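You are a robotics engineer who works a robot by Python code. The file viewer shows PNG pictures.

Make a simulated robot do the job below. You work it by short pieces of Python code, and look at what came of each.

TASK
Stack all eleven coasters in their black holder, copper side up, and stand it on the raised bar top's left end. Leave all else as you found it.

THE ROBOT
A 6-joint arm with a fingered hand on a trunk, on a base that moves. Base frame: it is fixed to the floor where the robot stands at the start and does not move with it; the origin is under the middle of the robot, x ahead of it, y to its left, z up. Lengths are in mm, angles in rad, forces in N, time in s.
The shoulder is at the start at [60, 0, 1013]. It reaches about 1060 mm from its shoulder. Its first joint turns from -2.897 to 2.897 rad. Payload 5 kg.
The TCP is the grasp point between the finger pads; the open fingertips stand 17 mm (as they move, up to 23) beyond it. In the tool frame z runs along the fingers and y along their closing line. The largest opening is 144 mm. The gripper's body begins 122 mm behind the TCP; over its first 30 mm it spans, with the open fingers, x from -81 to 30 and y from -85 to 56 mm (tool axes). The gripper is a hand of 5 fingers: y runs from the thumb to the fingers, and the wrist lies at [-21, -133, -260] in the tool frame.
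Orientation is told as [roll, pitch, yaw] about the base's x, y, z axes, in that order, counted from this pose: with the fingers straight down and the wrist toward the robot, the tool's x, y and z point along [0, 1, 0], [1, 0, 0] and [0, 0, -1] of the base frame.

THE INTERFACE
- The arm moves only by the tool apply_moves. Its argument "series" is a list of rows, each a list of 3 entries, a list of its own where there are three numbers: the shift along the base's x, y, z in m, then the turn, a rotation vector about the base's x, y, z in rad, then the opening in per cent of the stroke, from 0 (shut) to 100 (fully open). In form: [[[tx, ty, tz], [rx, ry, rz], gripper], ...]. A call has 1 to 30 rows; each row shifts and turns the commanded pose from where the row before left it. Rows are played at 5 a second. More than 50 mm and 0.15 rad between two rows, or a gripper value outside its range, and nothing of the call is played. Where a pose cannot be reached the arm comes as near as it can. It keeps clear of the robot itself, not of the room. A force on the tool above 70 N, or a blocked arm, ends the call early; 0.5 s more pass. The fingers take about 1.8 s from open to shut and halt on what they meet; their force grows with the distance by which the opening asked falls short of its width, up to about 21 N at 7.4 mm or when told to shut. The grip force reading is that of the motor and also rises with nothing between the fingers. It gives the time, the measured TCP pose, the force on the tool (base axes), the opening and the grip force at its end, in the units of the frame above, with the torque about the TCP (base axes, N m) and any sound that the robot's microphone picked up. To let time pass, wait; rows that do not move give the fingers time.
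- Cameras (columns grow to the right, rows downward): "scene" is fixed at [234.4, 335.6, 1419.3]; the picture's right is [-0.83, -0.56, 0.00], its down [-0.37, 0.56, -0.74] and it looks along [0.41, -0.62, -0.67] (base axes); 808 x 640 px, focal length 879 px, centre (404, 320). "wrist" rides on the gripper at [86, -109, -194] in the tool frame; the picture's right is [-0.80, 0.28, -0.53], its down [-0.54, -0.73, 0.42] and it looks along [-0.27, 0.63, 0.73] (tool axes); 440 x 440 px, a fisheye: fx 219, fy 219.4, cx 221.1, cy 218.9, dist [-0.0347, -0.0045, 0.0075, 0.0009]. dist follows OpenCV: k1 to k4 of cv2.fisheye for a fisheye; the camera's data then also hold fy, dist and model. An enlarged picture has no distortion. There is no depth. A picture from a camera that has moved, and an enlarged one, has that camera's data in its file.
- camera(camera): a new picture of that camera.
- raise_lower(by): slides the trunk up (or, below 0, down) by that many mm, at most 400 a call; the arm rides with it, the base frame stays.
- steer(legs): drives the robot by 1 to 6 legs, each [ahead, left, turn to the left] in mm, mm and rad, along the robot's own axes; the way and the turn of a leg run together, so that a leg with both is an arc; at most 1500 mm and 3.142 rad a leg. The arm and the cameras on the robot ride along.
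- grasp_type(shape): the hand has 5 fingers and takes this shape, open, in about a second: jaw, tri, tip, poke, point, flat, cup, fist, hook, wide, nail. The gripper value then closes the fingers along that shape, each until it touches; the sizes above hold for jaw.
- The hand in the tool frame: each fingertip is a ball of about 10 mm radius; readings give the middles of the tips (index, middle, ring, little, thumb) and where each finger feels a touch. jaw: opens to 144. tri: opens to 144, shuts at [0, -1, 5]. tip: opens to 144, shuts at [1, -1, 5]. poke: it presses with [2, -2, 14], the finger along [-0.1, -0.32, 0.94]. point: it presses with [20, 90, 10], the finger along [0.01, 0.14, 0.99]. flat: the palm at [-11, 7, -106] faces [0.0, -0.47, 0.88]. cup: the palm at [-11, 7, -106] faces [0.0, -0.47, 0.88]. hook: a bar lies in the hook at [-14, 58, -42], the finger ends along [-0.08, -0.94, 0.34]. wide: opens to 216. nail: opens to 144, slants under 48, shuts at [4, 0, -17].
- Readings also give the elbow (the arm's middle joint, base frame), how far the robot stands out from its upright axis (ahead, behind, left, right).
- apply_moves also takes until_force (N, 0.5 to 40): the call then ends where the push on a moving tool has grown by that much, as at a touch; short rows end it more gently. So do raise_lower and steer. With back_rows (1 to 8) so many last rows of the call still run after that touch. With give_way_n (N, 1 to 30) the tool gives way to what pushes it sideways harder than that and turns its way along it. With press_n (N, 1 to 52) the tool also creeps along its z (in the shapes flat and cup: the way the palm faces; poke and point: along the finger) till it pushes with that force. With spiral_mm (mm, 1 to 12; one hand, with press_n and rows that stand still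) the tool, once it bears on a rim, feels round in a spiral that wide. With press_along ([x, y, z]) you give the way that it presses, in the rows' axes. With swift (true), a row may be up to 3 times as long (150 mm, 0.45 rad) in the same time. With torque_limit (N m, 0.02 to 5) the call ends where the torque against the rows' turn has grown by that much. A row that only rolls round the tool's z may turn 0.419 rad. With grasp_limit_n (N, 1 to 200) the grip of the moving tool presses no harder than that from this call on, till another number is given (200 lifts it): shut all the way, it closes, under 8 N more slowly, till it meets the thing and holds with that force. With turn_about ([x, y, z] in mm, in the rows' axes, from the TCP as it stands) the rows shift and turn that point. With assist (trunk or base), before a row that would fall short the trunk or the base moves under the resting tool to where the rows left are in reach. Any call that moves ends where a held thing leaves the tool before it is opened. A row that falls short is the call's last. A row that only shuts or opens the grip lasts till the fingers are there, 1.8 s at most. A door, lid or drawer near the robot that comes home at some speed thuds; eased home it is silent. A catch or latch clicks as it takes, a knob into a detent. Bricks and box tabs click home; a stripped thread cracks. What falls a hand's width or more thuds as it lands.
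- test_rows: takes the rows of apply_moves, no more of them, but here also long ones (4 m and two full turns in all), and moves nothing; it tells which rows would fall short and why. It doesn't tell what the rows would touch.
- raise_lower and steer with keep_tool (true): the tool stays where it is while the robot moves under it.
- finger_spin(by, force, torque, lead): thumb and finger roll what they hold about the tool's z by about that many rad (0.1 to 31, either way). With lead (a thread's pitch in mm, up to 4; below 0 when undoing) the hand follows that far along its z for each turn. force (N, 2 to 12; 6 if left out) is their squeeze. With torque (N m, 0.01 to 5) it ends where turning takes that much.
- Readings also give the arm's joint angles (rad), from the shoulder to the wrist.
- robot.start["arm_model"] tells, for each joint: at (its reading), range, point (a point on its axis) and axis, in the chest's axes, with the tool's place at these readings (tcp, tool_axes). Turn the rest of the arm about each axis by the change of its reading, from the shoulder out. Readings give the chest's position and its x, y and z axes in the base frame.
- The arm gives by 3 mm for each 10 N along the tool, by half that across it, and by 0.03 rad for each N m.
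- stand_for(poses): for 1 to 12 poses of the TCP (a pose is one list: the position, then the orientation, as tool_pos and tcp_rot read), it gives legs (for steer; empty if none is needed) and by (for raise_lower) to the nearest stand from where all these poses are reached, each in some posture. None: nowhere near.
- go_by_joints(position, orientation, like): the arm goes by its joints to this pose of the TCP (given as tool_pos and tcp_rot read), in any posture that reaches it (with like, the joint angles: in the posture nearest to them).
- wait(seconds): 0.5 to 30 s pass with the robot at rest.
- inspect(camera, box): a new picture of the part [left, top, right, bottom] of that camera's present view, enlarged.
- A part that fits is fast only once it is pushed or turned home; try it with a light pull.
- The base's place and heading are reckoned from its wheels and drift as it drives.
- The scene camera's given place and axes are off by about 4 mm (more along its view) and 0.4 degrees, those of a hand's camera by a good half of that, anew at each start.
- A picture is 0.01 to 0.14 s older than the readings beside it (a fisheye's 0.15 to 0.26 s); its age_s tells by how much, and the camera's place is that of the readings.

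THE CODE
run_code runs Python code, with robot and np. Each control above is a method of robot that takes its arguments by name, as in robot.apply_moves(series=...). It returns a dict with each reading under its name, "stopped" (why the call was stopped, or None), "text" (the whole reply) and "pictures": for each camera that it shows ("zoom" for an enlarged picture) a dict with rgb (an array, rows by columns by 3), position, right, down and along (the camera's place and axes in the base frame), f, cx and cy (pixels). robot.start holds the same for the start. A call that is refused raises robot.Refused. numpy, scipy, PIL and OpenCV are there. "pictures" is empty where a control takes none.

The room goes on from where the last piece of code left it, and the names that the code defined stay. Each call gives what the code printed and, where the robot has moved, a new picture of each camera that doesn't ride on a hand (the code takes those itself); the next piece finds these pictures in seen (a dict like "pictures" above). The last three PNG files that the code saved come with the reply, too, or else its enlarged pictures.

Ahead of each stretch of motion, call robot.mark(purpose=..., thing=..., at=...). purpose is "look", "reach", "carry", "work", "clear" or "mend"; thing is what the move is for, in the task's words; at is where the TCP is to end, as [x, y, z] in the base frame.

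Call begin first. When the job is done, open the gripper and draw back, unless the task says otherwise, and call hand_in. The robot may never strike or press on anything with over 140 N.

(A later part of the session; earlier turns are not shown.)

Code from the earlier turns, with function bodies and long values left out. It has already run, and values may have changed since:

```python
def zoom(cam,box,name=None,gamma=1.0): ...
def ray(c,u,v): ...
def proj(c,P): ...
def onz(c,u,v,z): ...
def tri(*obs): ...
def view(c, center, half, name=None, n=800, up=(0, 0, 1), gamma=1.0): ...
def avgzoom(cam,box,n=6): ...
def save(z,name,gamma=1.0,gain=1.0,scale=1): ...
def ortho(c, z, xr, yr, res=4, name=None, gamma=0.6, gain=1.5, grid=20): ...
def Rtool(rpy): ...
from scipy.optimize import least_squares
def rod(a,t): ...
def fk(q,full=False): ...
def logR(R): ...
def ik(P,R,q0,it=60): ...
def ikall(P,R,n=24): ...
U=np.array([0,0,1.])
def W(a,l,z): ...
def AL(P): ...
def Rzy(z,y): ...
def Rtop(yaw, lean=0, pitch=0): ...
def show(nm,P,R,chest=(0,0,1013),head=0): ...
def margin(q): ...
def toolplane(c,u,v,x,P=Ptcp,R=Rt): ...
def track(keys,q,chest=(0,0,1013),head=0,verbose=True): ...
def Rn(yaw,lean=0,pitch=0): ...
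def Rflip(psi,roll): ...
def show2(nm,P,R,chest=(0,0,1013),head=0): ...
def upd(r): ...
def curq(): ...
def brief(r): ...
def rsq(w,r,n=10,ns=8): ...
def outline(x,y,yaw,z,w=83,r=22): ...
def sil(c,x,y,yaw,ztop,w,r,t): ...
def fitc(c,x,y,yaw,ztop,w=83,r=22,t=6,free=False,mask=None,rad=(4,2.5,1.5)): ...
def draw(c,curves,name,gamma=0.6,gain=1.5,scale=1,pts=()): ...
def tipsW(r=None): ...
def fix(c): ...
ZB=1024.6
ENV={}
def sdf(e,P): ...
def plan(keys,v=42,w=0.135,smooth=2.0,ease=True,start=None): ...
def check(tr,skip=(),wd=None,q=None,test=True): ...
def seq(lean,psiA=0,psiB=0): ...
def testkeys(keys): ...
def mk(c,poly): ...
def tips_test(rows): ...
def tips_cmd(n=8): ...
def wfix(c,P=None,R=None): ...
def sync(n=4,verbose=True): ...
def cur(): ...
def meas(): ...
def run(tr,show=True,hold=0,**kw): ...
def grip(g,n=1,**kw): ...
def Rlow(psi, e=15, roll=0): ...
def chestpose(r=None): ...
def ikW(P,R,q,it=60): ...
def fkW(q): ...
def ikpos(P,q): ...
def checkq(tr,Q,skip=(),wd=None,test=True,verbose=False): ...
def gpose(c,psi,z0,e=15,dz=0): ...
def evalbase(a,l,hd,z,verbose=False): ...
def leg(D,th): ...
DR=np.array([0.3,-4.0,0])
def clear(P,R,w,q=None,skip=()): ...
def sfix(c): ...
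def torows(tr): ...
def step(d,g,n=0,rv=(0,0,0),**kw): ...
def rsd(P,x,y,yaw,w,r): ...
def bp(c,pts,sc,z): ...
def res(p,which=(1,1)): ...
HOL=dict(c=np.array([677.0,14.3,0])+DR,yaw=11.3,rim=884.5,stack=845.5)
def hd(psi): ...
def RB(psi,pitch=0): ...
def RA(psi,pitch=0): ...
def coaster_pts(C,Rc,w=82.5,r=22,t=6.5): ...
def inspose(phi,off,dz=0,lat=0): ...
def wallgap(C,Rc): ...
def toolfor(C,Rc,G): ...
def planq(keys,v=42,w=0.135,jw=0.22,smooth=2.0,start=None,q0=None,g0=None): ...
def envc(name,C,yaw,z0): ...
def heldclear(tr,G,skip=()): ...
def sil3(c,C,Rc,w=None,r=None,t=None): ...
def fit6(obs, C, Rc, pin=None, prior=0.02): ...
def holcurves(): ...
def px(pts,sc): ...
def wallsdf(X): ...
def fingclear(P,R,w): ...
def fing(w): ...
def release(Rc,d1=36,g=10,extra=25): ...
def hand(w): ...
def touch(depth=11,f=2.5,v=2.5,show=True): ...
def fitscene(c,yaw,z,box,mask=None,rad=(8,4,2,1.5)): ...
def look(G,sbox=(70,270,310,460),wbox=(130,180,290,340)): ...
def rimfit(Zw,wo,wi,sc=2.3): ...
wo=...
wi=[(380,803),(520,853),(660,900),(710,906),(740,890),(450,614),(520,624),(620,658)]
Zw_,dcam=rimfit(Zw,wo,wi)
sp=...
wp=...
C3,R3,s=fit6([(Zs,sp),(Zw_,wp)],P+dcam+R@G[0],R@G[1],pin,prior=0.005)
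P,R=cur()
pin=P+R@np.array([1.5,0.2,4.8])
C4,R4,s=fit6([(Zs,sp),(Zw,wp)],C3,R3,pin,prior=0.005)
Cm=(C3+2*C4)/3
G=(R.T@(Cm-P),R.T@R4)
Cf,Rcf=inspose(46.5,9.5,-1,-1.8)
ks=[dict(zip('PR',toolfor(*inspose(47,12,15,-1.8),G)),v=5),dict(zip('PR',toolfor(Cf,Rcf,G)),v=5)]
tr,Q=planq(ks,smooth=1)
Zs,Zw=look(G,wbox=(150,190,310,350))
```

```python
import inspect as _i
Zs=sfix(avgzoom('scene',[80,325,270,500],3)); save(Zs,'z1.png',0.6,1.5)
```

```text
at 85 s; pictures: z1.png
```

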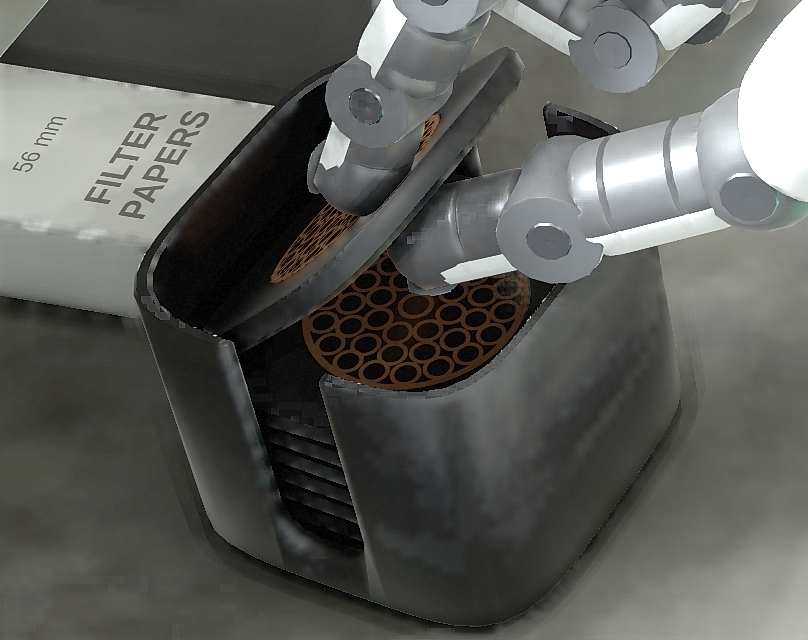

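```python
P,R=cur()
robot.mark(purpose='carry',thing='coaster',at=(P-[0,0,2]).round(0).tolist())
r=step([0,0,-2],0);brief(r)
tr=release(Rcf)
robot.mark(purpose='clear',thing='coaster',at=tr[-1][0].round(0).tolist())
r=run(tr,hold=1)
Zs=sfix(avgzoom('scene',[80,325,270,500],3)); save(Zs,'z1.png',0.6,1.5)
```

```text
stopped None
  clock 85.8
  tool_pos [665.4, 12.5, 903.9]
  tcp_rot [0.509, -0.788, 0.1]
  contact_force [0.3, -0.2, 0.8]
  ft_torque [0.01, -0.05, 0.0]
  width 1.1
  finger_force 14.4
  fingertips [[2.1, 10.5, 5.9], [-12.0, -3.1, -82.6], [-35.7, -5.6, -92.8], [-52.4, -6.8, -100.2], [0.0, -11.7, 3.2]]
  joint angles [0.452, 0.449, 0.0, 2.238, 0.028, -1.262, 0.843]
  chest position [-8.8, -282.0, 1012.6]
  touch [[1.6, 3.4, 5.5], None, None, None, [0.9, -4.1, 4.2]]
  joints allow a turn about the tool's z of [1.92, -3.665]
  AL [ 639.  -185.9  903.9]
  stopped None
  clock 89.2
  tool_pos [615.7, 1.1, 936.7]
  tcp_rot [0.509, -0.788, 0.1]
  contact_force [0.1, -0.2, 1.0]
  ft_torque [-0.03, 0.02, 0.02]
  width 14.9
  finger_force 0.1
  fingertips [[0.6, 16.5, 6.5], [-12.1, -4.5, -66.8], [-35.4, -10.1, -78.8], [-51.8, -12.2, -87.9], [0.2, -19.7, 4.2]]
  joint angles [0.452, 0.271, 0.0, 2.4, 0.019, -1.239, 0.841]
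  chest position [-9.0, -282.0, 1012.6]
  joints allow a turn about the tool's z of [1.92, -3.665]
  AL [ 588.2 -182.   936.7]
  meas-cmd [ 0.9 -0.2 -0.5] [-0.004 -0.003 -0.002]
at 89 s; pictures: scene, z1.png
```

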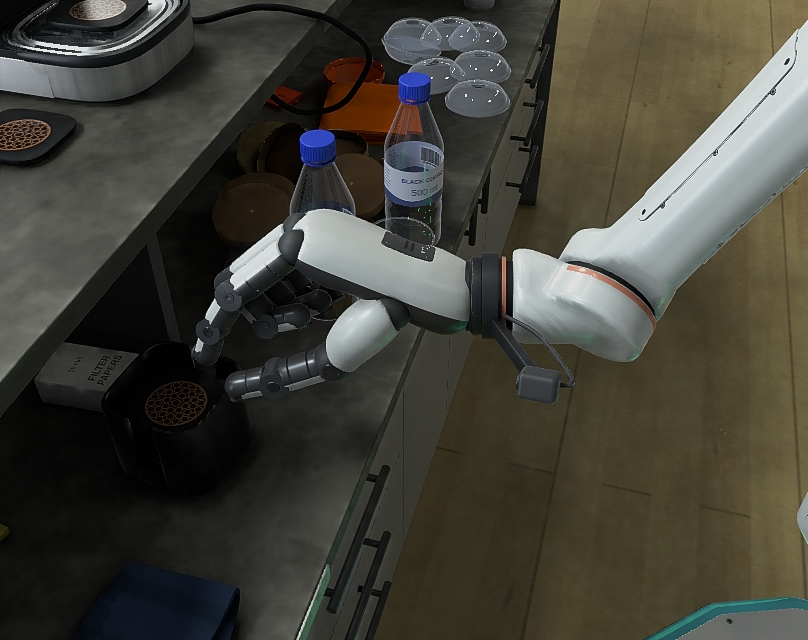

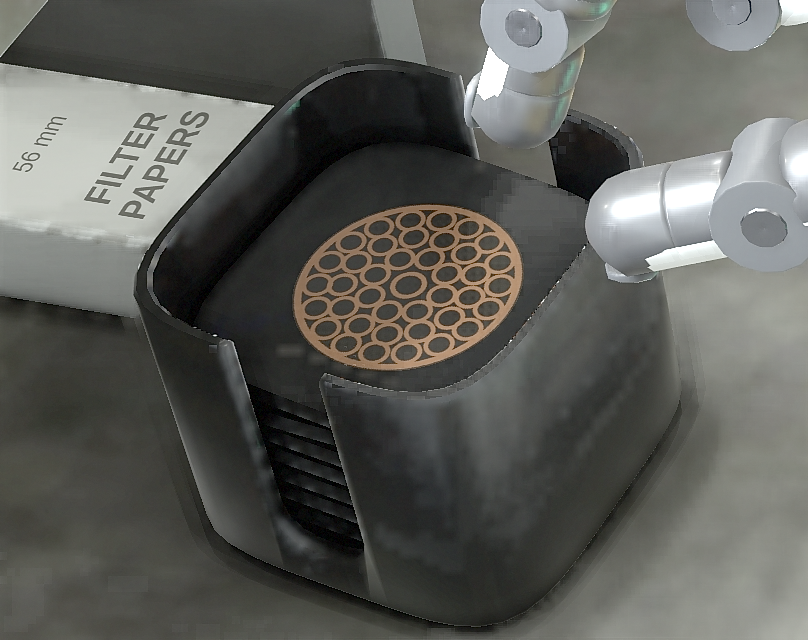

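```python
HOL['stack']+=6.7
print(HOL, ENV['holder'], ENV['bar'])
hh=np.array([np.cos(np.radians(HOL['yaw'])),np.sin(np.radians(HOL['yaw'])),0]);vv=np.cross(U,hh)
Rw=Rtop(HOL['yaw'],0,9)
Pw=HOL['c']-45.6*hh+U*877.5-1.5*vv
tr,Q=planq([dict(P=Pw+U*36-4*hh,R=Rw,g=15),dict(P=Pw+U*14,R=Rw,g=15,v=20)])
checkq(tr,Q,skip=('holder',),verbose=True)
print([fingclear(P,R,g*1.44) for P,R,g in tr], fingclear(Pw,Rw,21))
```

```text
{'c': array([677.6,   9.9,   0. ]), 'yaw': 11.3, 'rim': 883.5, 'stack': 859.9000000000001} ('rsq', (np.float64(650.6), np.float64(-187.7)), -6, 47.2, 23.5, 800.4, 885) ('box', (669, -1500, 993.5999999999999), (1100, 1500, 1024.6))
    0 [ 587.4 -181.6  937.2] [ 0.46  0.27  2.4   0.01 -1.24  0.85] z [ 0.7   0.36 -0.62] y [ 0.69 -0.14  0.71]
    1 [ 588.1 -181.9  936.4] [ 0.45  0.26  2.39 -0.   -1.19  0.83] z [ 0.69  0.35 -0.63] y [ 0.71 -0.14  0.69]
    2 [ 590.  -182.6  934. ] [ 0.43  0.22  2.38 -0.03 -1.04  0.77] z [ 0.65  0.31 -0.69] y [ 0.75 -0.13  0.65]
    3 [ 591.9 -183.7  930.6] [ 0.41  0.17  2.35 -0.07 -0.82  0.67] z [ 0.59  0.26 -0.76] y [ 0.8  -0.11  0.58]
    4 [ 593.8 -185.2  927.3] [ 0.38  0.14  2.3  -0.08 -0.61  0.57] z [ 0.52  0.21 -0.83] y [ 0.85 -0.1   0.51]
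    5 [ 595.7 -187.3  924.2] [ 0.35  0.13  2.25 -0.04 -0.41  0.42] z [ 0.45  0.16 -0.88] y [ 0.89 -0.09  0.44]
    6 [ 596.5 -187.9  921.8] [ 0.33  0.13  2.2   0.07 -0.26  0.23] z [ 0.38  0.12 -0.92] y [ 0.92 -0.09  0.38]
    7 [ 596.9 -187.7  920.4] [ 0.31  0.13  2.16  0.23 -0.18  0.02] z [ 0.35  0.09 -0.93] y [ 0.94 -0.09  0.34]
    8 [ 597.3 -187.7  919.5] [ 0.31  0.14  2.14  0.43 -0.14 -0.2 ] z [ 0.32  0.08 -0.94] y [ 0.94 -0.09  0.31]
    9 [ 597.5 -187.7  919. ] [ 0.3   0.14  2.13  0.62 -0.11 -0.41] z [ 0.31  0.07 -0.95] y [ 0.95 -0.09  0.3 ]
    10 [ 597.8 -187.8  918.6] [ 0.3   0.14  2.12  0.82 -0.1  -0.61] z [ 0.3   0.06 -0.95] y [ 0.95 -0.09  0.29]
    11 [ 598.  -187.8  918.2] [ 0.29  0.15  2.11  1.03 -0.1  -0.82] z [ 0.29  0.06 -0.96] y [ 0.96 -0.09  0.28]
    12 [ 598.3 -187.8  918. ] [ 0.29  0.15  2.1   1.23 -0.1  -1.03] z [ 0.28  0.05 -0.96] y [ 0.96 -0.09  0.27]
    13 [ 598.7 -187.9  917.8] [ 0.29  0.15  2.09  1.45 -0.1  -1.25] z [ 0.27  0.05 -0.96] y [ 0.96 -0.09  0.26]
    14 [ 598.9 -188.   917.4] [ 0.28  0.16  2.08  1.66 -0.11 -1.46] z [ 0.26  0.04 -0.97] y [ 0.96 -0.09  0.25]
    15 [ 599.2 -188.1  916.9] [ 0.28  0.16  2.07  1.87 -0.12 -1.66] z [ 0.24  0.03 -0.97] y [ 0.97 -0.1   0.24]
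    16 [ 599.7 -188.5  916.3] [ 0.28  0.17  2.05  2.08 -0.15 -1.85] z [ 0.23  0.02 -0.97] y [ 0.97 -0.1   0.22]
    17 [ 600.5 -189.1  915.1] [ 0.27  0.18  2.02  2.28 -0.2  -2.04] z [ 0.2   0.   -0.98] y [ 0.98 -0.1   0.2 ]
    18 [ 601.6 -188.6  906.9] [ 0.26  0.21  1.99  2.38 -0.24 -2.11] z [ 0.17 -0.01 -0.99] y [ 0.98 -0.1   0.17]
    19 [ 603.6 -188.8  896.2] [ 0.26  0.23  1.99  2.33 -0.24 -2.07] z [ 0.16 -0.02 -0.99] y [ 0.98 -0.1   0.16]
    20 [ 604.4 -188.8  891.5] [ 0.26  0.24  1.99  2.29 -0.23 -2.04] z [ 0.16 -0.02 -0.99] y [ 0.98 -0.1   0.16]
rows 20 rot 0.78 max step 11 mm 0.109 rad q_end [ 0.26  0.24  1.99  2.29 -0.23 -2.04] margin 0.17 min|q6| 0.10
 clear {'bar': (19.1, 'iMCP', 20)}
 test: every row is in reach
[[36.0, 53.1], [35.3, 52.0], [32.9, 48.9], [30.2, 44.2], [27.7, 39.8], [25.5, 35.7], [24.4, 32.5], [23.9, 30.5], [23.5, 29.4], [23.2, 28.7], [23.0, 28.2], [22.8, 27.8], [22.6, 27.5], [22.4, 27.3], [22.2, 26.8], [21.9, 26.3], [21.5, 25.6], [20.6, 24.4], [14.7, 17.5], [8.0, 11.5], [6.4, 10.2]] [6.0, 8.9]
at 89 s; pictures: scene
```

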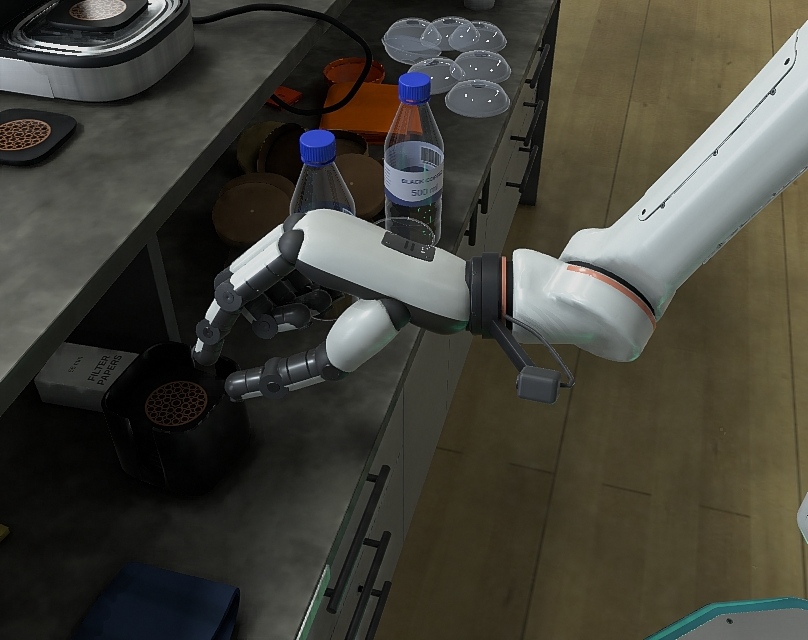

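```python
for pitch in (12,16,20,24):
    for lean in (-12,-6,0,6):
        R_=Rtop(HOL['yaw'],lean,pitch)
        o=[]
        for P_ in (Pw+U*30,Pw,Pw-55*hh):
            q,ok=ikW(P_,R_,np.array([0.3,0.2,2.1,0.3,-0.3,0.]),100);o.append((q[3:].round(2).tolist(),ok))
        print(pitch,lean,o)
print(Rtop(11.3,6,0)[:,2])
```

```text
12 -12 [([1.17, 0.06, -0.96], True), ([-0.67, -0.08, 0.95], True), ([-0.29, -0.12, 0.6], True)]
12 -6 [([-0.91, 0.09, 1.06], True), ([1.25, -0.08, -1.02], True), ([0.94, -0.12, -0.68], True)]
12 0 [([2.05, -0.21, -1.8], True), ([1.65, -0.19, -1.41], True), ([1.47, -0.22, -1.19], True)]
12 6 [([2.0, -0.34, -1.74], True), ([1.76, -0.32, -1.5], True), ([1.65, -0.35, -1.34], True)]
16 -12 [([-0.18, -0.11, 0.48], True), ([-0.07, -0.19, 0.41], True), ([0.04, -0.24, 0.34], True)]
16 -6 [([0.95, -0.12, -0.7], True), ([0.59, -0.18, -0.3], True), ([0.59, -0.23, -0.26], True)]
16 0 [([1.43, -0.22, -1.18], True), ([1.1, -0.25, -0.83], True), ([1.05, -0.29, -0.73], True)]
16 6 [([1.6, -0.33, -1.35], True), ([1.37, -0.34, -1.1], True), ([1.32, -0.39, -0.99], True)]
20 -12 [([0.1, -0.24, 0.28], True), ([0.11, -0.33, 0.31], True), ([0.18, -0.37, 0.28], True)]
20 -6 [([0.59, -0.24, -0.27], True), ([0.47, -0.31, -0.11], True), ([0.51, -0.36, -0.1], True)]
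20 0 [([1.0, -0.29, -0.71], True), ([0.82, -0.35, -0.49], True), ([0.83, -0.4, -0.45], True)]
20 6 [([1.25, -0.37, -0.98], True), ([1.08, -0.41, -0.77], True), ([1.08, -0.47, -0.71], True)]
24 -12 [([0.21, -0.37, 0.25], True), ([0.21, -0.46, 0.29], True), ([0.26, -0.51, 0.28], True)]
24 -6 [([0.5, -0.37, -0.11], True), ([0.45, -0.45, -0.01], True), ([0.49, -0.5, -0.0], True)]
24 0 [([0.78, -0.4, -0.43], True), ([0.69, -0.47, -0.29], True), ([0.72, -0.52, -0.27], True)]
24 6 [([1.01, -0.45, -0.69], True), ([0.9, -0.51, -0.54], True), ([0.93, -0.57, -0.5], True)]
[ 0.02  -0.103 -0.995]
at 89 s; pictures: none, as the robot has not moved
```

```python
Rw=Rtop(HOL['yaw'],-6,18)
Pw=HOL['c']-45.6*hh+U*873.5-1.0*vv
tr,Q=planq([dict(P=Pw+U*34-7*hh,R=Rw,g=16),dict(P=Pw+U*12-2*hh,R=Rw,g=16,v=18),dict(P=Pw,R=Rw,g=16,v=10)],g0=10)
checkq(tr,Q,skip=('holder',))
print([fingclear(P,R,g*1.44) for P,R,g in tr])
fc=min(min(fingclear(P,R,g*1.44)) for P,R,g in tr)
if fc>3:
    robot.mark(purpose='reach',thing='black holder',at=Pw.round(0).tolist())
    r=run(tr,hold=1)
    Zs=sfix(avgzoom('scene',[80,325,270,500],3)); draw(Zs,holcurves(),'z1.png',0.6,1.5,1,pts=[(Pw+Rw@np.array(r['fingertips'][i]),10) for i in (0,4)])
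```

```text
rows 12 rot 0.60 max step 13 mm 0.117 rad q_end [ 0.29  0.24  2.14  0.5  -0.26 -0.17] margin 0.17 min|q6| 0.20
 clear {'bar': (38.5, 'iMCP', 12)}
 test: every row is in reach
[[36.0, 53.1], [34.7, 51.4], [30.9, 46.7], [26.6, 40.2], [22.3, 33.6], [19.4, 27.8], [18.0, 23.9], [17.2, 21.5], [15.8, 18.8], [10.6, 11.9], [7.6, 8.2], [6.2, 9.5], [5.7, 10.0]]
  stopped None
  clock 91.8
  tool_pos [632.7, 1.4, 873.8]
  tcp_rot [0.112, -0.316, 0.164]
  contact_force [0.9, -0.1, -0.8]
  ft_torque [-0.02, -0.01, 0.02]
  width 23.7
  finger_force 0.1
  fingertips [[-0.2, 20.1, 5.1], [-12.1, -4.5, -66.8], [-35.4, -10.1, -78.8], [-51.8, -12.2, -87.9], [0.4, -22.1, 3.8]]
  joint angles [0.284, 0.239, 0.0, 2.147, 0.49, -0.265, -0.152]
  chest position [-8.9, -281.8, 1012.6]
  joints allow a turn about the tool's z of [0.0, 0.0]
  AL [ 604.5 -186.8  873.8]
  meas-cmd [-0.4  1.4  0.3] [ 0.002 -0.003  0.001]
at 92 s; pictures: scene, z1.png
```

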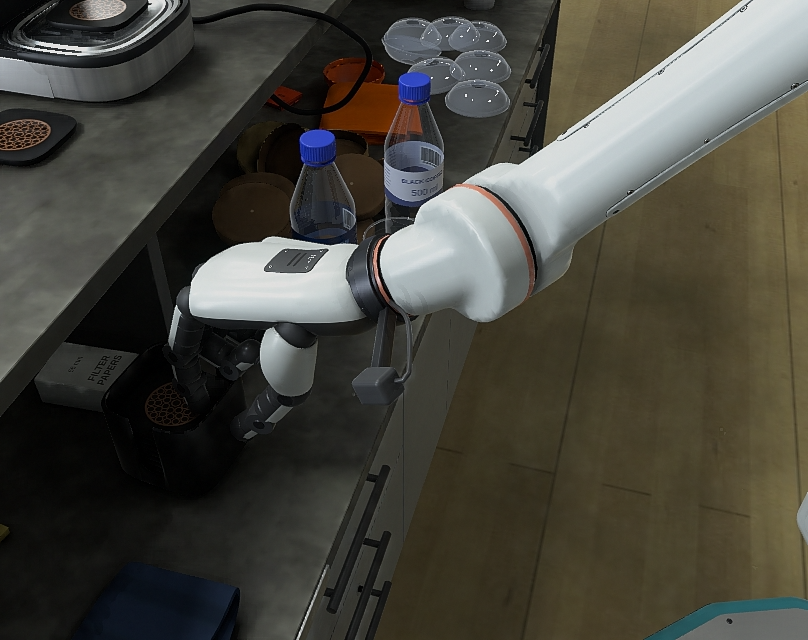

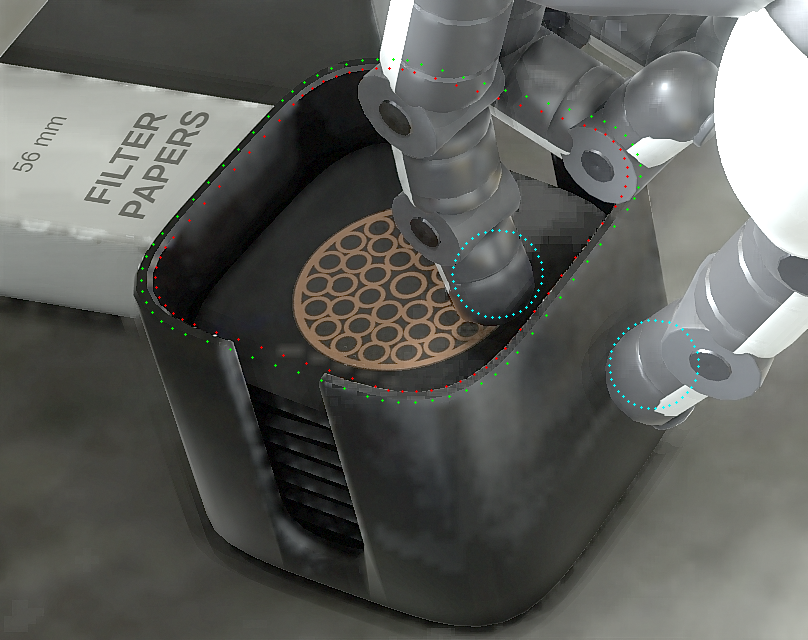

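```python
r=grip(0,1,grasp_limit_n=9);brief(r)
P,R=cur();Pe=P-56*hh+U*1.5
robot.mark(purpose='work',thing='black holder',at=Pe.round(0).tolist())
if r['touch'][0] is not None and r['touch'][4] is not None:
    tr=plan([(P-4*hh+U*1.5,R,0,4),(Pe,R,0,9)])
    r=run(tr,hold=1)
Zs=sfix(avgzoom('scene',[110,335,310,520],3)); save(Zs,'z1.png',0.6,1.6)
```

```text
stopped None
  clock 93.5
  tool_pos [632.8, 1.3, 873.3]
  tcp_rot [0.11, -0.316, 0.166]
  contact_force [-0.1, 0.3, -0.7]
  ft_torque [-0.02, 0.03, -0.02]
  width 3.1
  finger_force 9.2
  fingertips [[2.1, 10.0, 4.4], [-11.8, -5.1, -73.8], [-34.9, -9.6, -85.5], [-51.1, -9.9, -94.3], [0.4, -10.9, 4.2]]
  joint angles [0.283, 0.239, 0.0, 2.147, 0.494, -0.267, -0.155]
  chest position [-8.9, -281.8, 1012.5]
  mean force [0.23, -0.06, 0.07]
  touch [[2.1, 3.1, 2.6], None, None, None, [-1.3, -1.9, 5.9]]
  joints allow a turn about the tool's z of [0.0, 0.0]
  AL [ 604.6 -186.9  873.3]
  stopped None
  clock 95.9
  tool_pos [577.9, -10.2, 875.0]
  tcp_rot [0.108, -0.31, 0.166]
  contact_force [1.2, -0.3, -0.8]
  ft_torque [0.02, 0.05, -0.02]
  width 2.9
  finger_force 8.8
  fingertips [[2.1, 10.0, 4.4], [-12.3, -2.7, -83.4], [-36.0, -7.6, -93.2], [-52.5, -7.7, -99.7], [0.4, -10.3, 4.0]]
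  joint angles [0.255, 0.106, 0.0, 2.313, 0.555, -0.302, -0.178]
  chest position [-9.0, -281.9, 1012.6]
  touch [[2.9, 3.9, 2.5], None, None, None, [0.8, -1.9, 7.0]]
  joints allow a turn about the tool's z of [0.0, 0.0]
  AL [ 548.7 -181.6  875. ]
  meas-cmd [-0.3  0.8  0. ] [-0.002  0.002  0.002]
at 96 s; pictures: scene, z1.png
```

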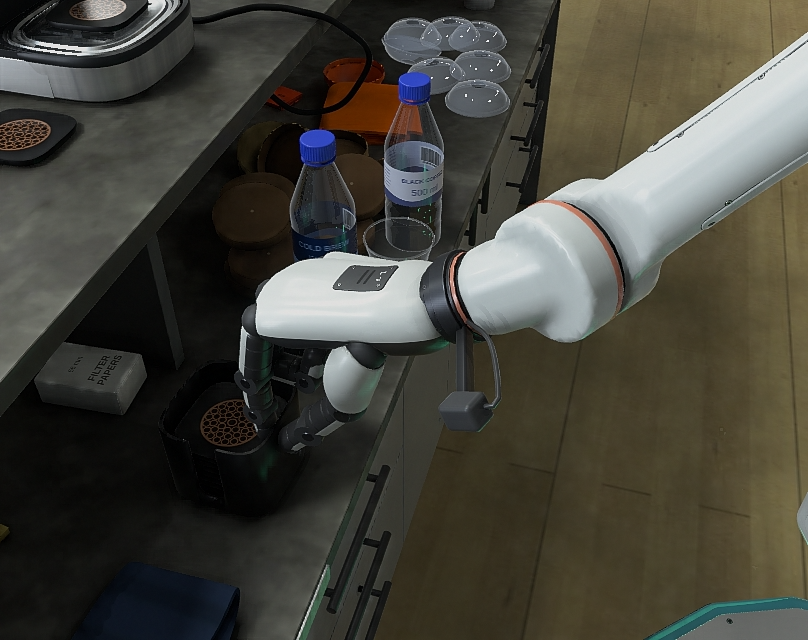

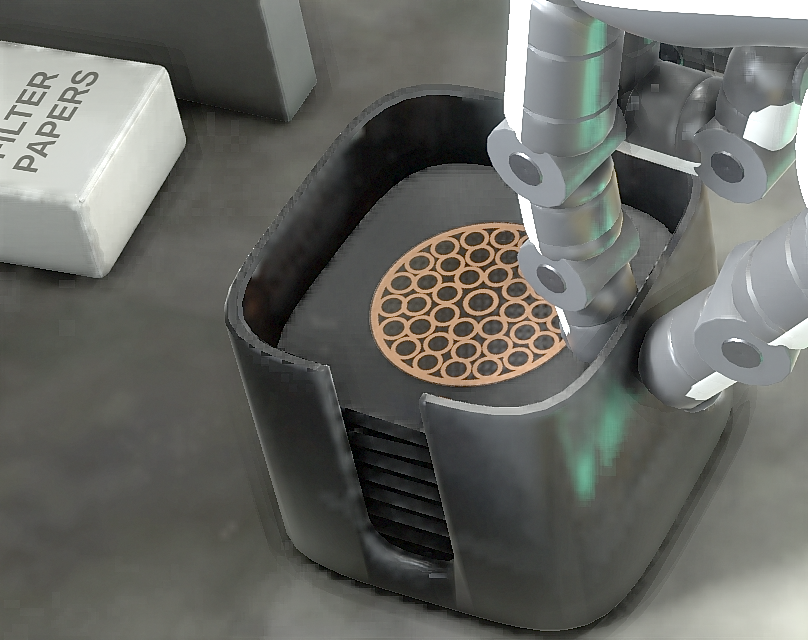

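```python
print([j['range'] for j in robot.start['arm_model']['joints']] if isinstance(robot.start['arm_model'],dict) and 'joints' in robot.start['arm_model'] else robot.start['arm_model'])
for k,e in ENV.items(): print(k,e)
sc=sfix(seen['scene'])
for l in range(-100,-520,-50): print(l,proj(sc,W(669,l,ZB)+DR).round(0),proj(sc,W(725,l,ZB)+DR).round(0))
```

```text
{'at': [1.05313, -0.06999, 0.0, 2.09056, 0.43965, 1.06186, -1.7366], 'range': [[-2.86234, 2.86234], [-1.46608, 2.05949], [0.0, 0.0], [0.03491, 2.56563], [-2.86234, 2.86234], [-2.86234, 2.86234], [-3.00197, 3.00197]], 'point': [[59.8, 0.3, -171.4], [59.8, 0.4, 0.3], [56.1, 6.9, 106.1], [66.8, -11.9, 355.9], [133.7, -129.4, 334.1], [258.1, -347.8, 212.9], [300.2, -347.8, 157.0]], 'axis': [[0.0002, -0.0004, -1.0], [0.869, 0.4949, 0.0], [0.0, 0.0, 0.0], [0.869, 0.4949, 0.0], [0.4458, -0.7827, -0.4344], [0.9831, -0.1428, 0.1147], [0.6019, -0.0003, -0.7986]], 'slides': [False, False, False, False, False, False, False], 'tcp': [391.5, -326.6, -47.3], 'tool_axes': [[-0.0001, 1.0, -0.0005], [1.0, 0.0001, 0.0001], [0.0001, -0.0005, -1.0]]}
counter ('box', (491.9, -1500, 0), (1100, 1500, 800.4))
bar ('box', (669, -1500, 993.5999999999999), (1100, 1500, 1024.6))
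bottle1 ('cyl', (597, -412), 33, 803.5, 940)
bottle1n ('cyl', (597, -412), 22, 940, 1005)
bottle2 ('cyl', (542, -546), 33, 803.5, 1005)
cup ('cyl', (529, -450), 39, 803.5, 878)
holder ('rsq', (np.float64(650.6), np.float64(-187.7)), -6, 47.2, 23.5, 800.4, 885)
cloth ('box', (510, -45, 803.5), (650, 300, 828.5))
tray ('box', (765, -545, 1024.6), (1050, -365, 1072))
mach ('box', (900, -545, 1024.6), (1060, -365, 1400))
mhead ('box', (775, -545, 1240), (1060, -365, 1400))
drink ('cyl', (965, -254), 45, 1024.6, 1150)
cups ('cyl', (960, -55), 60, 1024.6, 1350)
handle ('box', (470, -330, 715), (495, -100, 750))
-100 [[ 50. 325.]] [[-23. 309.]]
-150 [[ 90. 279.]] [[ 21. 265.]]
-200 [[126. 238.]] [[ 60. 226.]]
-250 [[158. 202.]] [[ 95. 190.]]
-300 [[187. 169.]] [[126. 159.]]
-350 [[213. 139.]] [[155. 130.]]
-400 [[237. 112.]] [[181. 103.]]
-450 [[259.  87.]] [[205.  79.]]
-500 [[279.  64.]] [[227.  57.]]
at 96 s; pictures: none, as the robot has not moved
```

```python
HOL['c']=HOL['c']-56*hh
def show(name,P,R,by,seed):
    q,ok=ikW(P-U*by,R,np.array(seed,float),150);print('  ',name,ok,q.round(2),'m %.2f'%margin(q));return q
for by in (0,80,150):
    print('by',by)
    s0=[0.2,0.6,1.3,0.5,-0.8,0.]
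    for psi,e in ((0,35),(15,35),(-15,35)):
        show('c4 low %d %d'%(psi,e),W(842,-120,1042)+DR,Rlow(psi,e),by,[0.2,0.6,1.3,0.5,-0.8,1.5])
    show('c4 end',W(684,-170,1042)+DR,Rlow(0,35),by,[0.2,0.6,1.3,0.5,-0.8,1.5])
    show('pre A',W(615,-170,1028)+DR,RA(0,3),by,[0.3,0.3,2.2,0,-1.5,0])
    show('A',W(657,-170,1028)+DR,RA(0,3),by,[0.3,0.3,2.2,0,-1.5,0])
    Ri=RA(HOL['yaw']-17.3,42);Pi=HOL['c']-14*hh+U*908
    show('ins',Pi,Ri,by,[0.3,0.3,2.2,0,-1.5,0]);show('rel',Pi-50*hh+U*32,Ri,by,[0.3,0.3,2.2,0,-1.5,0])
    show('c5 low',W(835,-461,1090)+DR,Rlow(0,30),by,[0.2,0.6,1.3,0.5,-0.8,1.5])
    show('c5 A25',W(750,-461,1075)+DR,RA(0,25),by,[0.,0.3,2.2,0,-1.5,0])
    show('top',HOL['c']+U*858,Rtop(11.3),by,[0.3,0.3,2.,0,0.3,0])
```

```text
by 0
   c4 low 0 35 True [ 0.39  0.74  1.02 -1.82 -0.9   0.86] m 0.99
   c4 low 15 35 True [ 0.45  0.94  0.68 -1.71 -1.32  0.96] m 0.64
   c4 low -15 35 True [ 0.3   0.64  1.18 -2.03 -0.52  0.98] m 0.83
   c4 end True [ 0.49  0.27  1.72 -1.59 -0.9   0.5 ] m 0.84
   pre A True [ 0.24  0.58  2.26  1.   -2.37  0.85] m 0.31
   A True [ 0.26  0.63  2.13  0.9  -2.24  0.76] m 0.44
   ins True [ 0.17  0.28  2.43  0.7  -1.28  0.22] m 0.13
   rel False [ 0.12  0.09  2.57  0.75 -1.22  0.15] m 0.00
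   c5 low False [ 0.86  1.21  0.11 -1.59 -1.6   1.19] m 0.08
   c5 A25 True [ 0.83  0.53  1.75 -0.21 -1.18  0.73] m 0.82
   top True [ 0.27  0.32  1.9  -0.51  0.36  0.48] m 0.66
by 80
   c4 low 0 35 True [ 0.39  0.79  1.14 -1.68 -0.82  0.62] m 1.10
   c4 low 15 35 True [ 0.45  0.96  0.84 -1.65 -1.22  0.74] m 0.80
   c4 low -15 35 True [ 0.3   0.7   1.28 -1.72 -0.44  0.59] m 1.14
   c4 end True [ 0.49  0.36  1.81 -1.42 -0.87  0.23] m 0.76
   pre A True [ 0.24  0.81  2.17  1.25 -2.68  1.11] m 0.18
   A True [ 0.25  0.85  2.05  1.07 -2.48  0.94] m 0.38
   ins True [ 0.17  0.54  2.39  0.76 -1.52  0.38] m 0.18
   rel True [ 0.12  0.38  2.55  0.82 -1.52  0.37] m 0.02
   c5 low True [ 0.87  1.11  0.5  -1.57 -1.45  0.86] m 0.47
   c5 A25 True [ 0.83  0.67  1.75 -0.12 -1.34  0.7 ] m 0.81
   top True [ 0.27  0.46  1.94 -0.89  0.19  0.95] m 0.63
by 150
   c4 low 0 35 True [ 0.39  0.86  1.18 -1.55 -0.78  0.42] m 1.15
   c4 low 15 35 True [ 0.45  1.02  0.9  -1.6  -1.17  0.59] m 0.87
   c4 low -15 35 True [ 0.3   0.79  1.32 -1.4  -0.43  0.24] m 1.25
   c4 end True [ 0.49  0.47  1.85 -1.26 -0.87  0.02] m 0.72
   pre A False [ 0.04  1.32  1.84  2.86 -2.86  3.  ] m 0.00
   A True [ 0.25  1.04  1.94  1.24 -2.68  1.11] m 0.18
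   ins True [ 0.17  0.77  2.31  0.83 -1.7   0.5 ] m 0.26
   rel True [ 0.12  0.64  2.47  0.9  -1.75  0.53] m 0.09
   c5 low True [ 0.86  1.12  0.65 -1.54 -1.38  0.68] m 0.61
   c5 A25 True [ 0.83  0.81  1.72 -0.05 -1.46  0.69] m 0.84
   top True [ 0.27  0.6   1.93  1.39 -0.15 -1.15] m 0.63
at 96 s; pictures: none, as the robot has not moved
```

```python
def sols(P,R,by=0):
    S=[]
    for s5 in (-2.2,-0.8,0.8,2.2):
        for s6 in (-1,1):
            for s7 in (-2,0,2):
                q,ok=ikW(P-U*by,R,np.array([0.3,0.4,1.8,s5,s6,s7]),80)
                if ok and not any(np.abs(q-s).max()<0.05 for s in S): S.append(q)
    return S
def show2(name,P,R,by=0):
    print('  ',name,[q.round(2).tolist() for q in sols(P,R,by)])
for by in (0,):
    show2('c4 low',W(842,-120,1042)+DR,Rlow(0,35),by)
    show2('c4 end',W(684,-170,1042)+DR,Rlow(0,35),by)
    for p in (0,10):
        show2('preB',W(615,-170,1028)+DR,RB(0,p),by)
        show2('B',W(657,-170,1028)+DR,RB(0,p),by)
    for p in (30,45,55):
        Ri=RB(HOL['yaw']-17.3,p);Pi=HOL['c']-14*hh+U*908
        show2('ins%d'%p,Pi,Ri,by);show2('rel',Pi-50*hh+U*32,Ri,by)
    show2('c3 low',W(828,-302,1042)+DR,Rlow(-10,35),by)
    for psi in (0,-10,-20): show2('c5 low',W(835,-461,1090)+DR,Rlow(psi,30),by)
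    show2('c5 B15',W(750,-461,1075)+DR,RB(0,15),by)
```

```text
c4 low [[0.39, 0.74, 1.02, -1.82, -0.9, 0.86], [0.39, 0.74, 1.02, 0.85, 0.9, -2.75]]
   c4 end [[0.49, 0.27, 1.72, -1.59, -0.9, 0.5]]
   preB [[0.14, 0.01, 2.17, -1.39, 0.22, -1.72], [0.14, 0.01, 2.17, 1.86, -0.22, 1.53]]
   B [[0.16, 0.12, 2.05, -1.28, 0.2, -1.84], [0.16, 0.12, 2.05, 1.97, -0.2, 1.4]]
   preB [[0.15, 0.03, 2.04, -0.53, 0.42, -2.69], [0.15, 0.03, 2.04, 2.83, -0.42, 0.66]]
   B [[0.17, 0.13, 1.91, -0.48, 0.44, -2.76]]
   ins30 [[0.16, 0.2, 1.96, -0.39, 0.7, -2.86]]
   rel [[0.13, 0.04, 2.08, -0.42, 0.77, -2.84]]
   ins45 []
   rel []
   ins55 [[0.22, 0.45, 1.5, -2.71, -1.45, 0.66], [0.22, 0.45, 1.5, -0.41, 1.45, 2.97]]
   rel [[0.2, 0.29, 1.64, -2.71, -1.47, 0.69], [0.2, 0.29, 1.64, -0.41, 1.47, 2.99]]
   c3 low [[0.61, 0.68, 1.12, -1.77, -0.93, 0.8], [0.61, 0.68, 1.12, 0.88, 0.93, -2.84]]
   c5 low []
   c5 low [[0.83, 0.89, 0.7, -1.7, -1.23, 0.91], [0.83, 0.89, 0.7, 0.76, 1.23, -2.91]]
   c5 low [[0.78, 0.74, 0.94, -1.79, -0.94, 0.83], [0.78, 0.74, 0.94, 0.86, 0.94, -2.81]]
   c5 B15 [[0.71, 0.46, 1.3, -2.61, -0.89, -0.25], [0.71, 0.46, 1.3, 0.07, 0.89, 2.42]]
at 96 s; pictures: none, as the robot has not moved
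```

```python
def envhol(): ENV['holder']=('rsq',tuple(AL(HOL['c']-DR)[:2]),HOL['yaw']-17.3,47.2,23.5,800.4,885)
envhol()
envc('c3',W(828,-302,0)+DR,17.3,ZB);envc('c4',W(842,-120,0)+DR,17.3,ZB)
P,R=cur()
Ph4=W(836,-120,1078)+DR;Rl=Rlow(0,38)
P1=P+U*34-5*hh
tr,Q=planq([dict(P=P+U*6,R=R,g=15,v=12),dict(P=P1,R=R,g=15,v=22),
            dict(P=Ph4,R=Rl,g=0,seed=[0.39,0.7,1.02,-1.8,-0.85,0.8],via=[(0.3,W(575,-172,1010)+DR),(0.5,W(620,-160,1078)+DR),(0.7,W(700,-145,1092)+DR)])],g0=15)
checkq(tr,Q,skip=('holder',),verbose=True)
print([fingclear(P,R,g*1.44) for P,R,g in tr[:8]])
```

```text
0 [ 548.7 -182.4  875. ] [ 0.26  0.11  2.31  0.53 -0.31 -0.16] z [ 0.32  0.07 -0.95] y [ 0.94 -0.13  0.31]
    1 [ 548.4 -182.5  878.8] [ 0.26  0.1   2.31  0.55 -0.29 -0.18] z [ 0.32  0.07 -0.95] y [ 0.94 -0.13  0.31]
    2 [ 546.7 -182.8  892.8] [ 0.26  0.06  2.31  0.62 -0.26 -0.28] z [ 0.32  0.06 -0.95] y [ 0.94 -0.13  0.31]
    3 [ 545.6 -182.2  914.6] [ 0.26  0.01  2.32  0.64 -0.25 -0.34] z [ 0.34  0.05 -0.94] y [ 0.94 -0.1   0.34]
    4 [ 549.3 -182.3  938.2] [ 0.26 -0.03  2.33  0.5  -0.29 -0.28] z [ 0.41  0.01 -0.91] y [ 0.91 -0.01  0.41]
    5 [ 556.1 -181.   961.7] [ 0.26 -0.05  2.34  0.32 -0.34 -0.17] z [ 0.48 -0.03 -0.88] y [0.88 0.08 0.47]
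    6 [ 565.5 -178.9  987.4] [ 0.28 -0.07  2.34  0.12 -0.4  -0.06] z [ 0.55 -0.04 -0.83] y [0.82 0.19 0.54]
    7 [ 576.9 -176.  1014.6] [ 0.31 -0.08  2.32 -0.09 -0.46  0.05] z [ 0.62 -0.05 -0.78] y [0.76 0.29 0.58]
    8 [ 591.2 -171.9 1043.7] [ 0.34 -0.08  2.28 -0.29 -0.52  0.17] z [ 0.68 -0.04 -0.73] y [0.68 0.4  0.62]
    9 [ 609.9 -166.4 1068.9] [ 0.37 -0.05  2.21 -0.49 -0.58  0.28] z [ 0.73 -0.02 -0.68] y [0.6  0.5  0.62]
    10 [ 634.  -160.5 1083.5] [ 0.41  0.01  2.11 -0.7  -0.64  0.4 ] z [ 0.76  0.   -0.65] y [0.52 0.61 0.6 ]
    11 [ 663.1 -154.6 1090.2] [ 0.43  0.1   1.98 -0.9  -0.7   0.51] z [ 0.77  0.03 -0.64] y [0.44 0.7  0.56]
    12 [ 693.3 -149.  1093. ] [ 0.45  0.2   1.83 -1.09 -0.76  0.62] z [ 0.77  0.06 -0.63] y [0.35 0.79 0.5 ]
    13 [ 722.3 -143.6 1093. ] [ 0.45  0.3   1.67 -1.27 -0.81  0.72] z [ 0.77  0.07 -0.63] y [0.27 0.86 0.43]
    14 [ 749.1 -138.6 1091.5] [ 0.45  0.4   1.5  -1.43 -0.86  0.81] z [ 0.77  0.08 -0.63] y [0.19 0.92 0.34]
    15 [ 777.4 -133.5 1088.8] [ 0.44  0.51  1.32 -1.6  -0.91  0.9 ] z [ 0.77  0.07 -0.63] y [0.11 0.96 0.24]
    16 [ 806.  -128.3 1084.4] [ 0.42  0.62  1.12 -1.76 -0.95  1.  ] z [ 0.78  0.04 -0.63] y [0.05 0.99 0.13]
    17 [ 827.6 -125.  1079.8] [ 0.4   0.71  0.96 -1.89 -0.99  1.07] z [ 0.78  0.01 -0.62] y [0.01 1.   0.03]
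    18 [ 835.1 -123.9 1078. ] [ 0.39  0.74  0.9  -1.93 -1.    1.09] z [ 0.79 -0.   -0.62] y [0. 1. 0.]
rows 18 rot 1.91 max step 33 mm 0.135 rad q_end [ 0.39  0.74  0.9  -1.93 -1.    1.09] margin 0.22 min|q6| 0.25
 clear {'c4': (32.9, 'ttip', 18), 'bar': (39.4, 'ttip', 18)}
 test: every row is in reach
[[5.0, 9.3], [5.3, 9.0], [7.0, 10.5], [16.9, 27.0], [34.4, 51.0], [55.3, 76.1], [80.3, 103.6], [108.4, 129.8]]
at 96 s; pictures: scene
```

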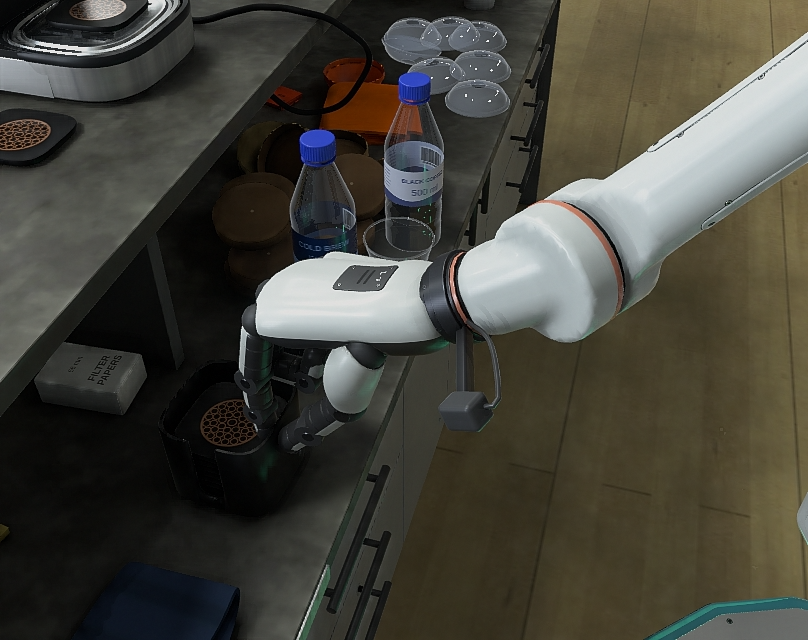

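```python
robot.mark(purpose='clear',thing='black holder',at=P1.round(0).tolist())
r=grip(15,1)
robot.mark(purpose='reach',thing='coaster',at=Ph4.round(0).tolist())
r=run(tr,hold=2)
cw=wfix(robot.camera(camera='wrist')['pictures']['wrist']);save(cw,'z1.png',0.7,1.3,2)
print(proj(cw,W(842,-120,ZB+6.5)+DR),proj(cw,W(828,-302,ZB+6.5)+DR))
```

```text
stopped None
  clock 101.9
  tool_pos [834.8, 130.4, 1077.6]
  tcp_rot [-0.908, -0.001, 1.869]
  contact_force [-0.4, 0.4, -0.2]
  ft_torque [-0.02, 0.04, -0.01]
  width 0.2
  finger_force 8.8
  fingertips [[1.7, 8.0, 4.7], [-11.8, -4.7, -80.0], [-35.1, -8.8, -90.6], [-51.2, -9.6, -97.9], [0.1, -8.0, 3.8]]
  joint angles [0.386, 0.737, 0.0, 0.915, -1.929, -0.993, 1.086]
  chest position [-7.3, -282.2, 1012.4]
  mean force [0.33, 0.1, -0.16]
  joints allow a turn about the tool's z of [3.491, -0.349]
  AL [ 835.8 -123.7 1077.6]
  meas-cmd [ 0.6  0.4 -0.4] [ 0.001 -0.    -0.004]
[[179.938 257.974]] [[111.261 401.911]]
at 102 s; pictures: scene, z1.png
```

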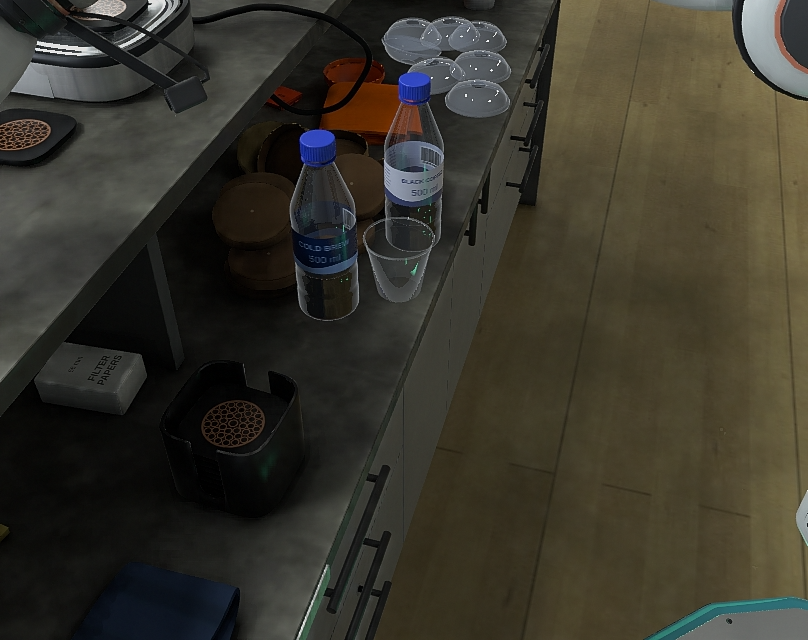

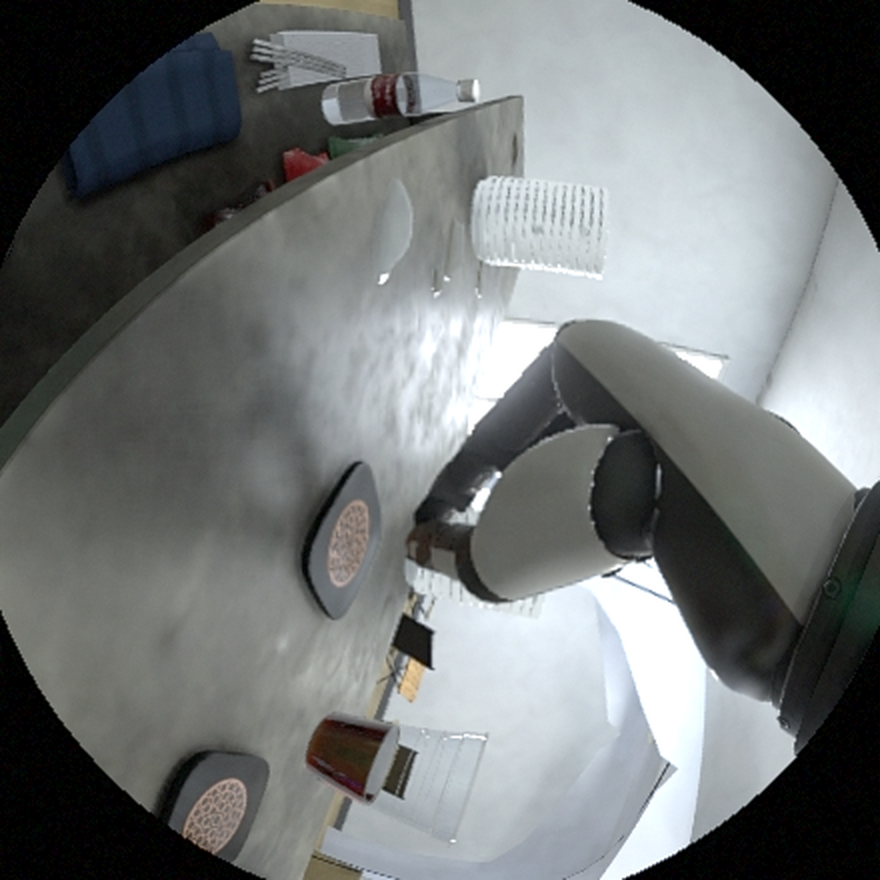

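```python
cw4=cw
Z4=wfix(avgzoom('wrist',[120,215,230,325],4))
c0=onz(cw,(348+.5)/2-.5,(543+.5)/2-.5,ZB+6.5) if len(_i.signature(onz).parameters)==4 else onz(cw,[(348+.5)/2-.5,(543+.5)/2-.5],ZB+6.5)
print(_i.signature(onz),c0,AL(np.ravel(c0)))
c0=np.ravel(c0)
best=min((fitc(Z4,c0[0],c0[1],y,ZB+6.5,82,22,6.5,rad=(8,4,2,1.5)) for y in (0,15,30,45,60,75)),key=lambda f:f[1]);print(best,AL([*best[0][:2],0]))
f4=best[0]
draw(Z4,[sil(Z4,*f4[:3],ZB+6.5,82,22,6.5)[0]],'z1.png',0.7,1.3,1.6)
ortho(Z4,ZB+6.5,(c0[0]-75,c0[0]+75),(c0[1]-75,c0[1]+75),4,'z2.png',0.8,1.2)
Zl=wfix(avgzoom('wrist',[170,25,330,185],4));Zl4=Zl
view(Zl,W(820,400,ZB),260,'z3.png',900) if False else save(Zl,'z3.png',0.8,1.2,2)
```

```text
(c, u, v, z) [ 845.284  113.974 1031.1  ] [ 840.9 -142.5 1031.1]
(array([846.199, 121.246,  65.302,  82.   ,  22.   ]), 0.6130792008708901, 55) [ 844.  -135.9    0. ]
at 102 s; pictures: z1.png, z2.png, z3.png
```

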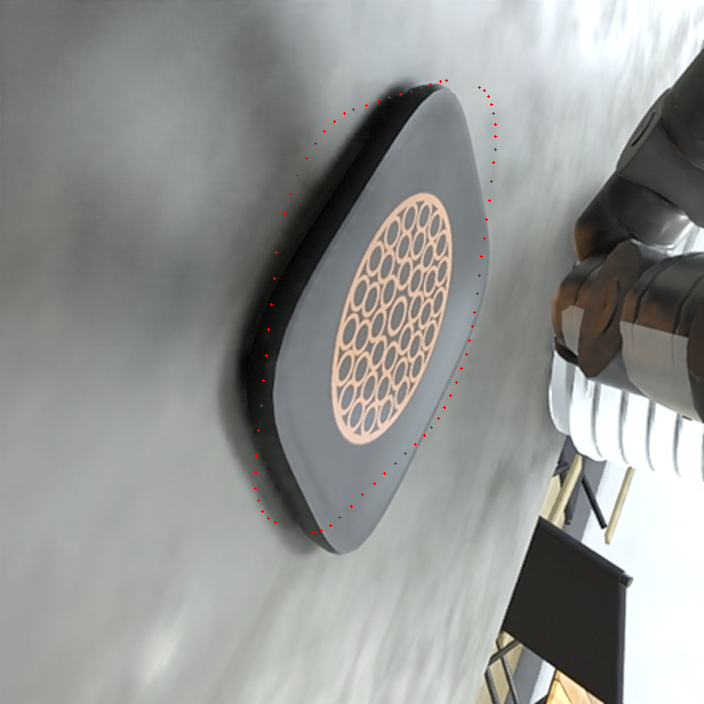

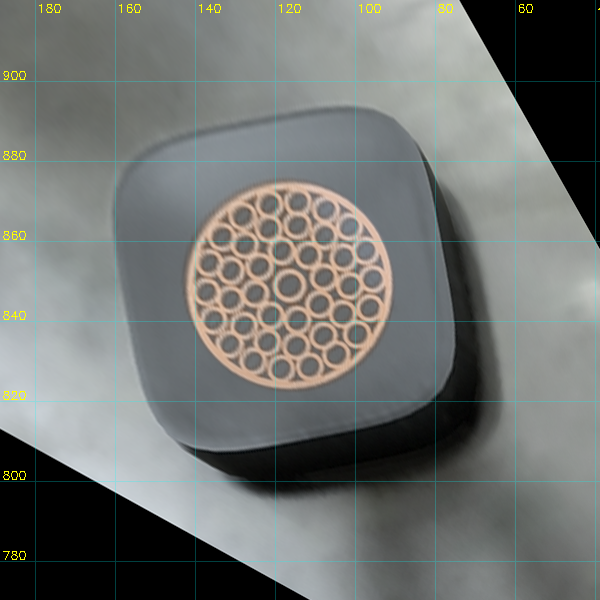

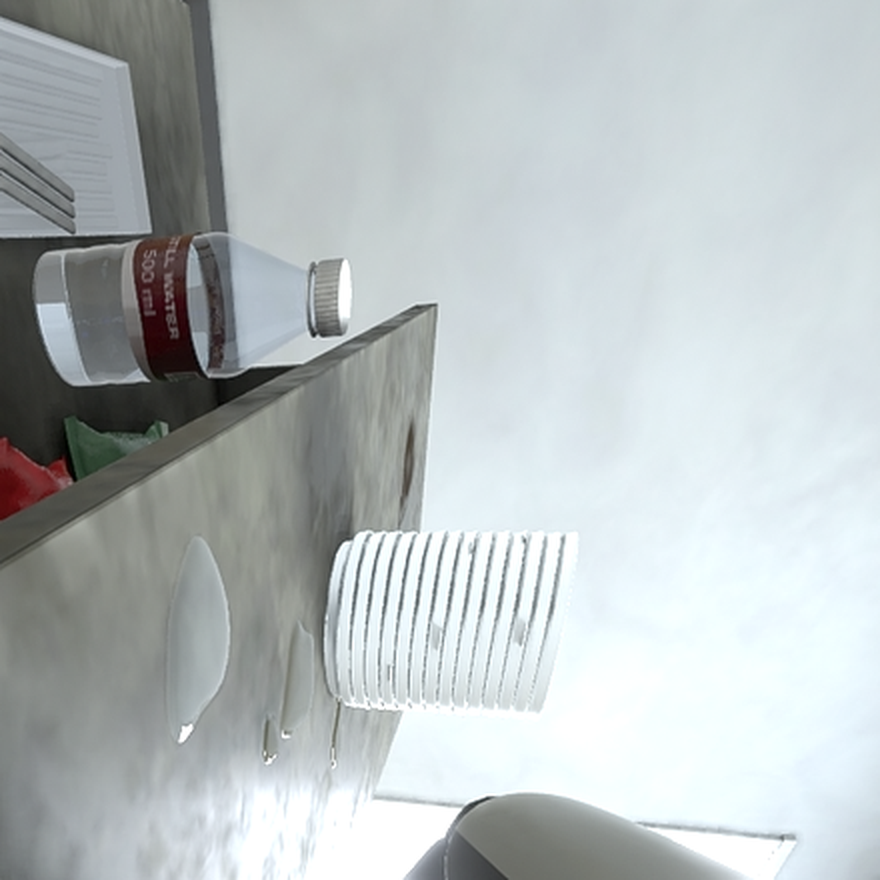

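```python
C4=np.array([848.5,116.3,ZB+6.5])
tipm=Rl@np.array([0.9,0,4.2])
Pt=C4-tipm*[1,1,0]+U*21
robot.mark(purpose='reach',thing='coaster',at=(Pt-U*7).round(0).tolist())
r=run(plan([(Pt,Rl,0,14)]),show=False)
r=touch(14,2.5)
```

```text
sync: cmd [ 846.4  115.4 1042.4] was off by [ 0.6 -0.1  4.4] reading [846.0, 115.4, 1042.5] tips [[1.9, 8.2, 4.8], [-0.2, -7.8, 4.2]]
touch: True cmd [ 846.4  115.4 1042.4] meas [846.0, 115.4, 1042.5] F [1.0, -0.4, 1.4] None [1.7, 8.0, 4.7] [0.1, -8.0, 3.8]
at 105 s; pictures: scene
```

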